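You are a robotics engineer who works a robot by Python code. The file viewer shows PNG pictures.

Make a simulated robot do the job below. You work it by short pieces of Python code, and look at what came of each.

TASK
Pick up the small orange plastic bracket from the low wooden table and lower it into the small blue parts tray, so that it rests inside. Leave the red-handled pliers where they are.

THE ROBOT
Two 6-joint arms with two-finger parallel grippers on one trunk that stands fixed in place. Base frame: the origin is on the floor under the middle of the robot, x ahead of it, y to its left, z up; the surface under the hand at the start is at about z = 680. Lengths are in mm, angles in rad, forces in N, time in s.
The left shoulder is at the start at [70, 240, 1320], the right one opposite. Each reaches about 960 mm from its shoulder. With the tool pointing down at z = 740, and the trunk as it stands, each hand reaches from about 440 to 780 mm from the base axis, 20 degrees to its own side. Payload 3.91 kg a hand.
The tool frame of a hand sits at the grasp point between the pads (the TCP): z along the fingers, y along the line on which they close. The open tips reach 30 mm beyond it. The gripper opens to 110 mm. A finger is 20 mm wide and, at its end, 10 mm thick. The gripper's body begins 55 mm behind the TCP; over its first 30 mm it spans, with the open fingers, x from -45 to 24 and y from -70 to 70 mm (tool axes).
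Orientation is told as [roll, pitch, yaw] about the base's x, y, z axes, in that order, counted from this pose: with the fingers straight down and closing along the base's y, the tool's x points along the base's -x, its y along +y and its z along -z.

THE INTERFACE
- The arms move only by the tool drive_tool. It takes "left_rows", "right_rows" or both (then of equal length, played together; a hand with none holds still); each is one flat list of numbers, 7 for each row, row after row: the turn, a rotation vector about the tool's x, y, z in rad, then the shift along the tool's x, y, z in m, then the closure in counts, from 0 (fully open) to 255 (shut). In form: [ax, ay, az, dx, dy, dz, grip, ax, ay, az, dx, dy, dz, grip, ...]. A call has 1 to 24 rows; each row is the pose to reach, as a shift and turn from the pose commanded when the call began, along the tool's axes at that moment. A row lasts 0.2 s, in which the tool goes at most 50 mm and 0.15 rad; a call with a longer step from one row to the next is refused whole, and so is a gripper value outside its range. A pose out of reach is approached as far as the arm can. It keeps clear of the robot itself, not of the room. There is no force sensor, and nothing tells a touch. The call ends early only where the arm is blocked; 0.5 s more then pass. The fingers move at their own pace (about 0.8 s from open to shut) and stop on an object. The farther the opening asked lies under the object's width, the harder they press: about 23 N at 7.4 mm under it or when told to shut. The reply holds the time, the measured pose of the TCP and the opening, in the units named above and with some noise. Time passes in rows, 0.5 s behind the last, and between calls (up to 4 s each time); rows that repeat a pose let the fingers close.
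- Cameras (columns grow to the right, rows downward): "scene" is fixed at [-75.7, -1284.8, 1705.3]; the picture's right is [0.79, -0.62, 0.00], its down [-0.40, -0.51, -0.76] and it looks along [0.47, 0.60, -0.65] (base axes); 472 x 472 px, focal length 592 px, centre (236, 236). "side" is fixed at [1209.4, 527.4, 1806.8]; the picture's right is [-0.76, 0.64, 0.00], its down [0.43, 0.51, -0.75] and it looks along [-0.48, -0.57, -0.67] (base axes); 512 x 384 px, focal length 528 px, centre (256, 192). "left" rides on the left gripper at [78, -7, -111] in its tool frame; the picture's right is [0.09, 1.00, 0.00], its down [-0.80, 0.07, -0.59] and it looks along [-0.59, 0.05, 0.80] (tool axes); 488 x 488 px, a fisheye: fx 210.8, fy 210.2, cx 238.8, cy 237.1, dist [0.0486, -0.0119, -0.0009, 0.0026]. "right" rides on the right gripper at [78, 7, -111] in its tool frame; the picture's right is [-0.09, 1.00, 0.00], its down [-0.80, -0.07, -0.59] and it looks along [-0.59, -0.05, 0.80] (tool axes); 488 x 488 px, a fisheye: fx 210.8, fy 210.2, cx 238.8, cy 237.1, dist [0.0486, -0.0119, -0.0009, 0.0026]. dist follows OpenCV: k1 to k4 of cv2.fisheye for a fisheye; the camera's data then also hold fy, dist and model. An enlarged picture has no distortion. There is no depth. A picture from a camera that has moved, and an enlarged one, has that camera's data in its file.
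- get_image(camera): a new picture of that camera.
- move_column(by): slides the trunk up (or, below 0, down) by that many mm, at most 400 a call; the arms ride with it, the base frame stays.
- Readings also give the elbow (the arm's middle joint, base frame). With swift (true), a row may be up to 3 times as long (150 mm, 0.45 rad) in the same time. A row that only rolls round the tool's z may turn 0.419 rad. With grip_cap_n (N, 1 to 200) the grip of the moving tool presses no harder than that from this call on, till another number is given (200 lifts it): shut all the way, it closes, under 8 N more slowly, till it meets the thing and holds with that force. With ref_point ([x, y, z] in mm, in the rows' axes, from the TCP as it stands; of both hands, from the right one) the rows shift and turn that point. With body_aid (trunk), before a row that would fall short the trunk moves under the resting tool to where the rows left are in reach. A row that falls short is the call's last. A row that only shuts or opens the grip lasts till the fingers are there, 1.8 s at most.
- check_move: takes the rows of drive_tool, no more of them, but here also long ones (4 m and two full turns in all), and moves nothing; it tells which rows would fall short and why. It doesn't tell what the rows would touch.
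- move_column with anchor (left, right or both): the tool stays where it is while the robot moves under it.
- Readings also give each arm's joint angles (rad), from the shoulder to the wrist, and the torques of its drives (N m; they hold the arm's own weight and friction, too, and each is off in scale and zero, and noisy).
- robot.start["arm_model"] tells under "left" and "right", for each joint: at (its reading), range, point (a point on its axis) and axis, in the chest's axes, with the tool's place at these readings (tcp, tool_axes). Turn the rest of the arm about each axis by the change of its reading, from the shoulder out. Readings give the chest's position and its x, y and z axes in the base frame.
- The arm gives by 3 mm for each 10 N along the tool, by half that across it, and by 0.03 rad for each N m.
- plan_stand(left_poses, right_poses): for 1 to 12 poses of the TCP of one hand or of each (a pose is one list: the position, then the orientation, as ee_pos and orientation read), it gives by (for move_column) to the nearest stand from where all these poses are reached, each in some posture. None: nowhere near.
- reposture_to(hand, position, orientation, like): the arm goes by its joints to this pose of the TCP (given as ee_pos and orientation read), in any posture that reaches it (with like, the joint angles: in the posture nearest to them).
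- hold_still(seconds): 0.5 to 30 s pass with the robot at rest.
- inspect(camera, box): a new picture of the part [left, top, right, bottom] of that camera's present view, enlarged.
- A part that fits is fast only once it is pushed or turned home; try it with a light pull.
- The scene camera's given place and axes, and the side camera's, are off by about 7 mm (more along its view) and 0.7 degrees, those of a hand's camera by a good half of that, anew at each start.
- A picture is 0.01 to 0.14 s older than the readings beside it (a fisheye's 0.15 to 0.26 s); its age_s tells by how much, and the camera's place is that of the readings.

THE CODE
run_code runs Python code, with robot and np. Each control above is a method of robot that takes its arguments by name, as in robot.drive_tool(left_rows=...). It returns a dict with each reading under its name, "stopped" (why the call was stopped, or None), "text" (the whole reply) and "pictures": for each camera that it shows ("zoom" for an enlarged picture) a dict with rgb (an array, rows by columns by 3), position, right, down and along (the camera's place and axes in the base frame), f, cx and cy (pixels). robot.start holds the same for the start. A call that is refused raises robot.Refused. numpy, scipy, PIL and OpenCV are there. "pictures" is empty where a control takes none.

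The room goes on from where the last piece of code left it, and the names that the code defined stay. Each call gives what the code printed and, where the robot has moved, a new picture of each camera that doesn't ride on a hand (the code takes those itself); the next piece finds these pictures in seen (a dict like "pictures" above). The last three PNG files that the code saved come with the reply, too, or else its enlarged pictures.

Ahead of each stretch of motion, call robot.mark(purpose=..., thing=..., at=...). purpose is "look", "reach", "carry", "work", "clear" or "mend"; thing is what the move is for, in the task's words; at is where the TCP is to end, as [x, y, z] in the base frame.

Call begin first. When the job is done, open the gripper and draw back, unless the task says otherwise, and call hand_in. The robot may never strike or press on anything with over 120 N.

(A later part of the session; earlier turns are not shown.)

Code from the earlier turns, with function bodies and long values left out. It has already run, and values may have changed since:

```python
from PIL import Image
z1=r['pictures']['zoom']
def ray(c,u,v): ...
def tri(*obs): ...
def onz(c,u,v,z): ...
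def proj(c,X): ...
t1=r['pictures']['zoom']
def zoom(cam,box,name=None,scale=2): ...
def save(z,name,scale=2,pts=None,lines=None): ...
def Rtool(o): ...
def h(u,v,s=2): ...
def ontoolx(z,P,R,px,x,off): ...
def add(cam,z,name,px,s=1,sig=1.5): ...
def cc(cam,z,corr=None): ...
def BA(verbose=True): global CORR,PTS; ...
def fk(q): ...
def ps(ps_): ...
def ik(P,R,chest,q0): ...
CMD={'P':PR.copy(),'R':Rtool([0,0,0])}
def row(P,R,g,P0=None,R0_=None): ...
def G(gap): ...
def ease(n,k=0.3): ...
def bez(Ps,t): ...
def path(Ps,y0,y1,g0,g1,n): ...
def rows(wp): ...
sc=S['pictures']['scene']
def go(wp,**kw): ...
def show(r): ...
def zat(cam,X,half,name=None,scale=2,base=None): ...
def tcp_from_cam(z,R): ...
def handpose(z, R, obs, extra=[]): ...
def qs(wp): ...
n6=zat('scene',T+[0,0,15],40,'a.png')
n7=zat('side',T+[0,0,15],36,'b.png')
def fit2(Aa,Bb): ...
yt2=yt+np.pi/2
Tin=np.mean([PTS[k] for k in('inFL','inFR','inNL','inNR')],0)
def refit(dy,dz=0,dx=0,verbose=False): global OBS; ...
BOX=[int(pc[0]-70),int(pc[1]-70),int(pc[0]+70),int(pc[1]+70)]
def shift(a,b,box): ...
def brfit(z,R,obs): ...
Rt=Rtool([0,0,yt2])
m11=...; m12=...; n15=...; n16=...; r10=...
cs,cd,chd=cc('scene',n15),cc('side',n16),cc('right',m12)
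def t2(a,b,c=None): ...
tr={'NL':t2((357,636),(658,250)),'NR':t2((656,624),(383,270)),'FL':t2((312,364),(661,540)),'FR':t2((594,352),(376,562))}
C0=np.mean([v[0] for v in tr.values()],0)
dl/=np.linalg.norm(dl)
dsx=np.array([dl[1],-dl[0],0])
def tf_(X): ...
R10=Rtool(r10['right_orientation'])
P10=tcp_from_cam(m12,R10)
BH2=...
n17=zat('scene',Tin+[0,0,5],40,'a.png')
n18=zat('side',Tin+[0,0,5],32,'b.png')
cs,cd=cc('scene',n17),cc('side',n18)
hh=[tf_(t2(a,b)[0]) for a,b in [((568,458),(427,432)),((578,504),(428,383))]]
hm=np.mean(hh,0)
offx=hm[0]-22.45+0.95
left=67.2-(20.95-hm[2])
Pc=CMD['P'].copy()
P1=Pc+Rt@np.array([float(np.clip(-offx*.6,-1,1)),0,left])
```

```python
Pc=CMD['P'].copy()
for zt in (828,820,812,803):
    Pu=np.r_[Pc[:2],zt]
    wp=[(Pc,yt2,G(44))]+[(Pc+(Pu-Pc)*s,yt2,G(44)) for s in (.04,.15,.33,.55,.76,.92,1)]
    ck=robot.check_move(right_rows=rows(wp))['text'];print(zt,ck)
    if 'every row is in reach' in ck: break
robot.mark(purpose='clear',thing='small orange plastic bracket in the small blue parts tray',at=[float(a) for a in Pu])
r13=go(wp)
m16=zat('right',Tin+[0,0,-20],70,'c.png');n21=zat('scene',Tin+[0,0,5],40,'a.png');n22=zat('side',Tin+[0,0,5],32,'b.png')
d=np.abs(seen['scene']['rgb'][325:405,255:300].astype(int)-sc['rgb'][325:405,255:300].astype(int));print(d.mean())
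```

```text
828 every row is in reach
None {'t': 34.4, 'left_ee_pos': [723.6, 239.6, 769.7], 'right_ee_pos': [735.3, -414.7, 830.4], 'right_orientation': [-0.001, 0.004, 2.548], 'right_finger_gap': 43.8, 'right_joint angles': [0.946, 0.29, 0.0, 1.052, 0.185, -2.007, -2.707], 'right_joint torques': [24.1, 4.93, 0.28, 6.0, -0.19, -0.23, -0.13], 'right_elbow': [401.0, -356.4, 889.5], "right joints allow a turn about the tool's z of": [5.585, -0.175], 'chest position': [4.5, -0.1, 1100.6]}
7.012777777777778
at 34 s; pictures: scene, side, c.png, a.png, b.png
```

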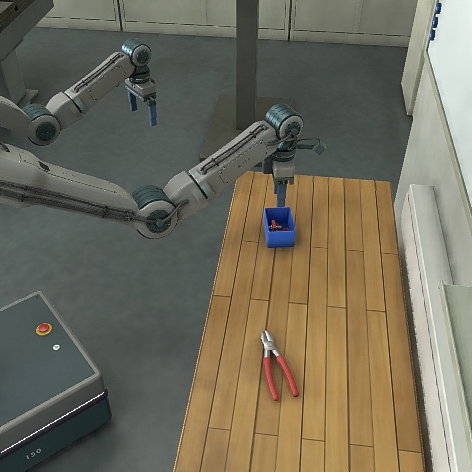

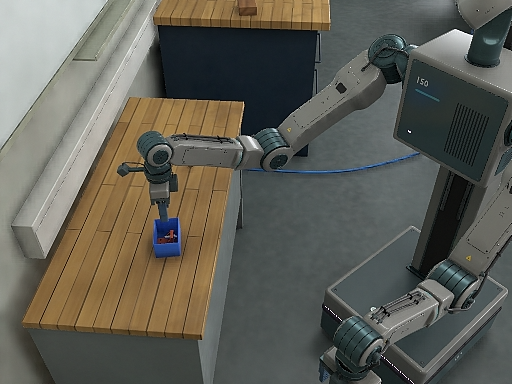

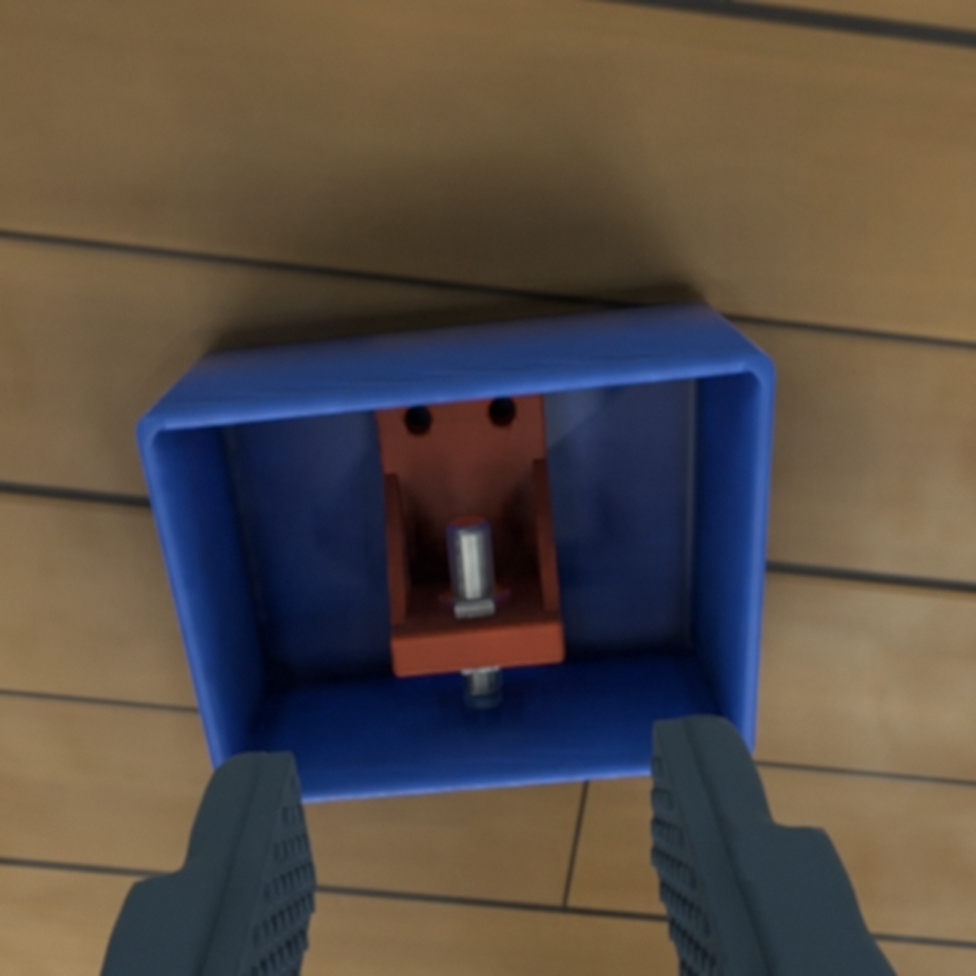

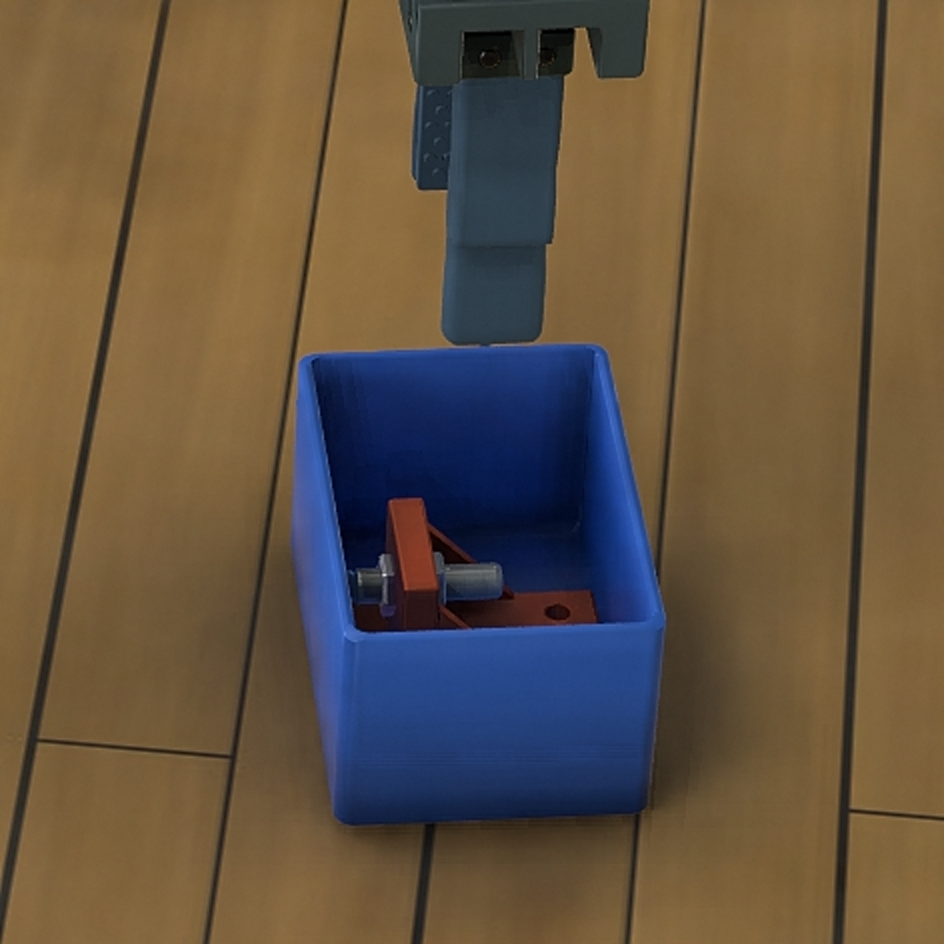

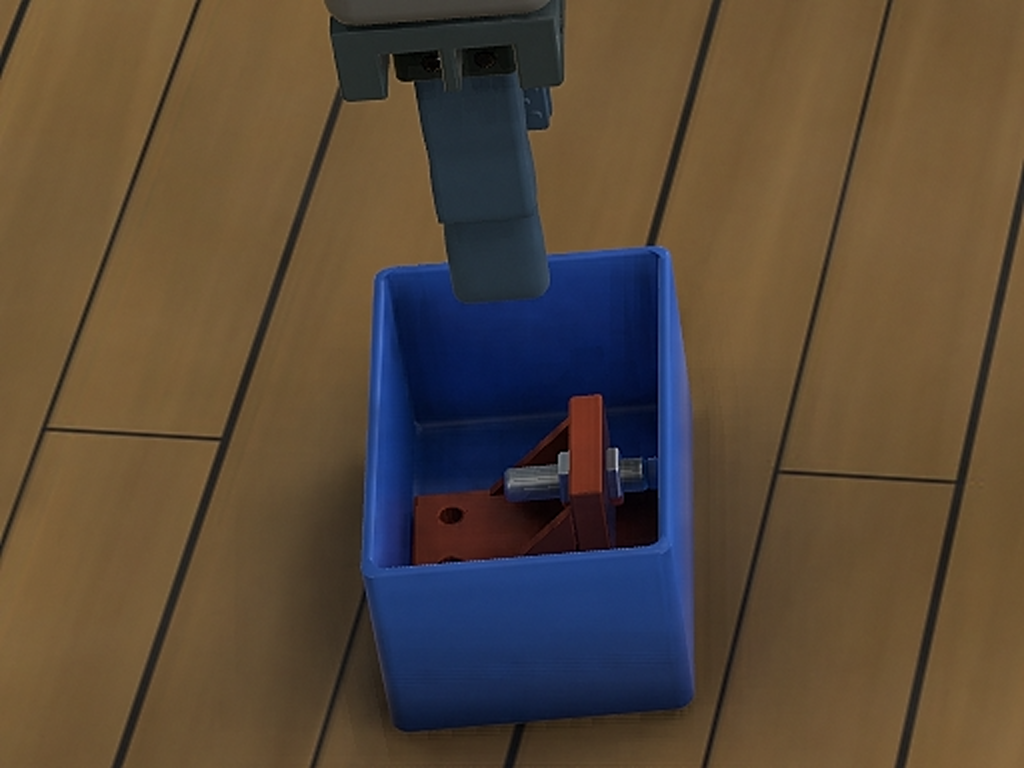

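```python
e1=zoom('scene',[290,380,365,455]);e2=zoom('scene',[240,188,320,268])
Image.fromarray(np.vstack([np.hstack([z1['rgb'],e1['rgb']]),np.hstack([t1['rgb'],e2['rgb']])])).save('a.png')
print('tray px',shift(t1,e2,(150,270,335,365)),'(0.44 mm/px)')
print('pliers px',shift(sc,seen['scene'],(258,328,292,378)))
cs,cd=cc('scene',n21),cc('side',n22)
print('bracket top in tray frame',tf_(t2((388,500),(606,492))[0]),tf_(t2((423,499),(569,494))[0]))
```

```text
tray px (0, -2, 0.98) (0.44 mm/px)
pliers px (0, 0, 0.99)
bracket top in tray frame [-17.9  16.5 -15.3] [ -9.8  16.2 -15.2]
at 34 s; pictures: a.png
```

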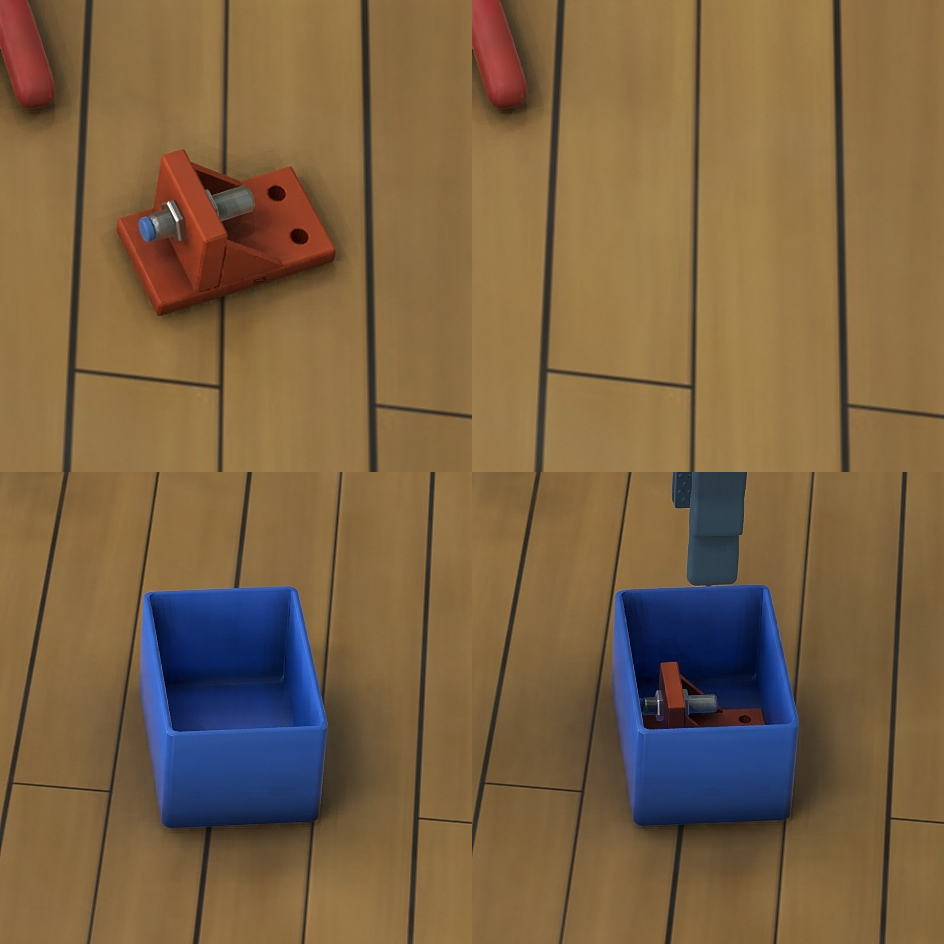

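Request:
hand_in()

```text
Handed in.
```

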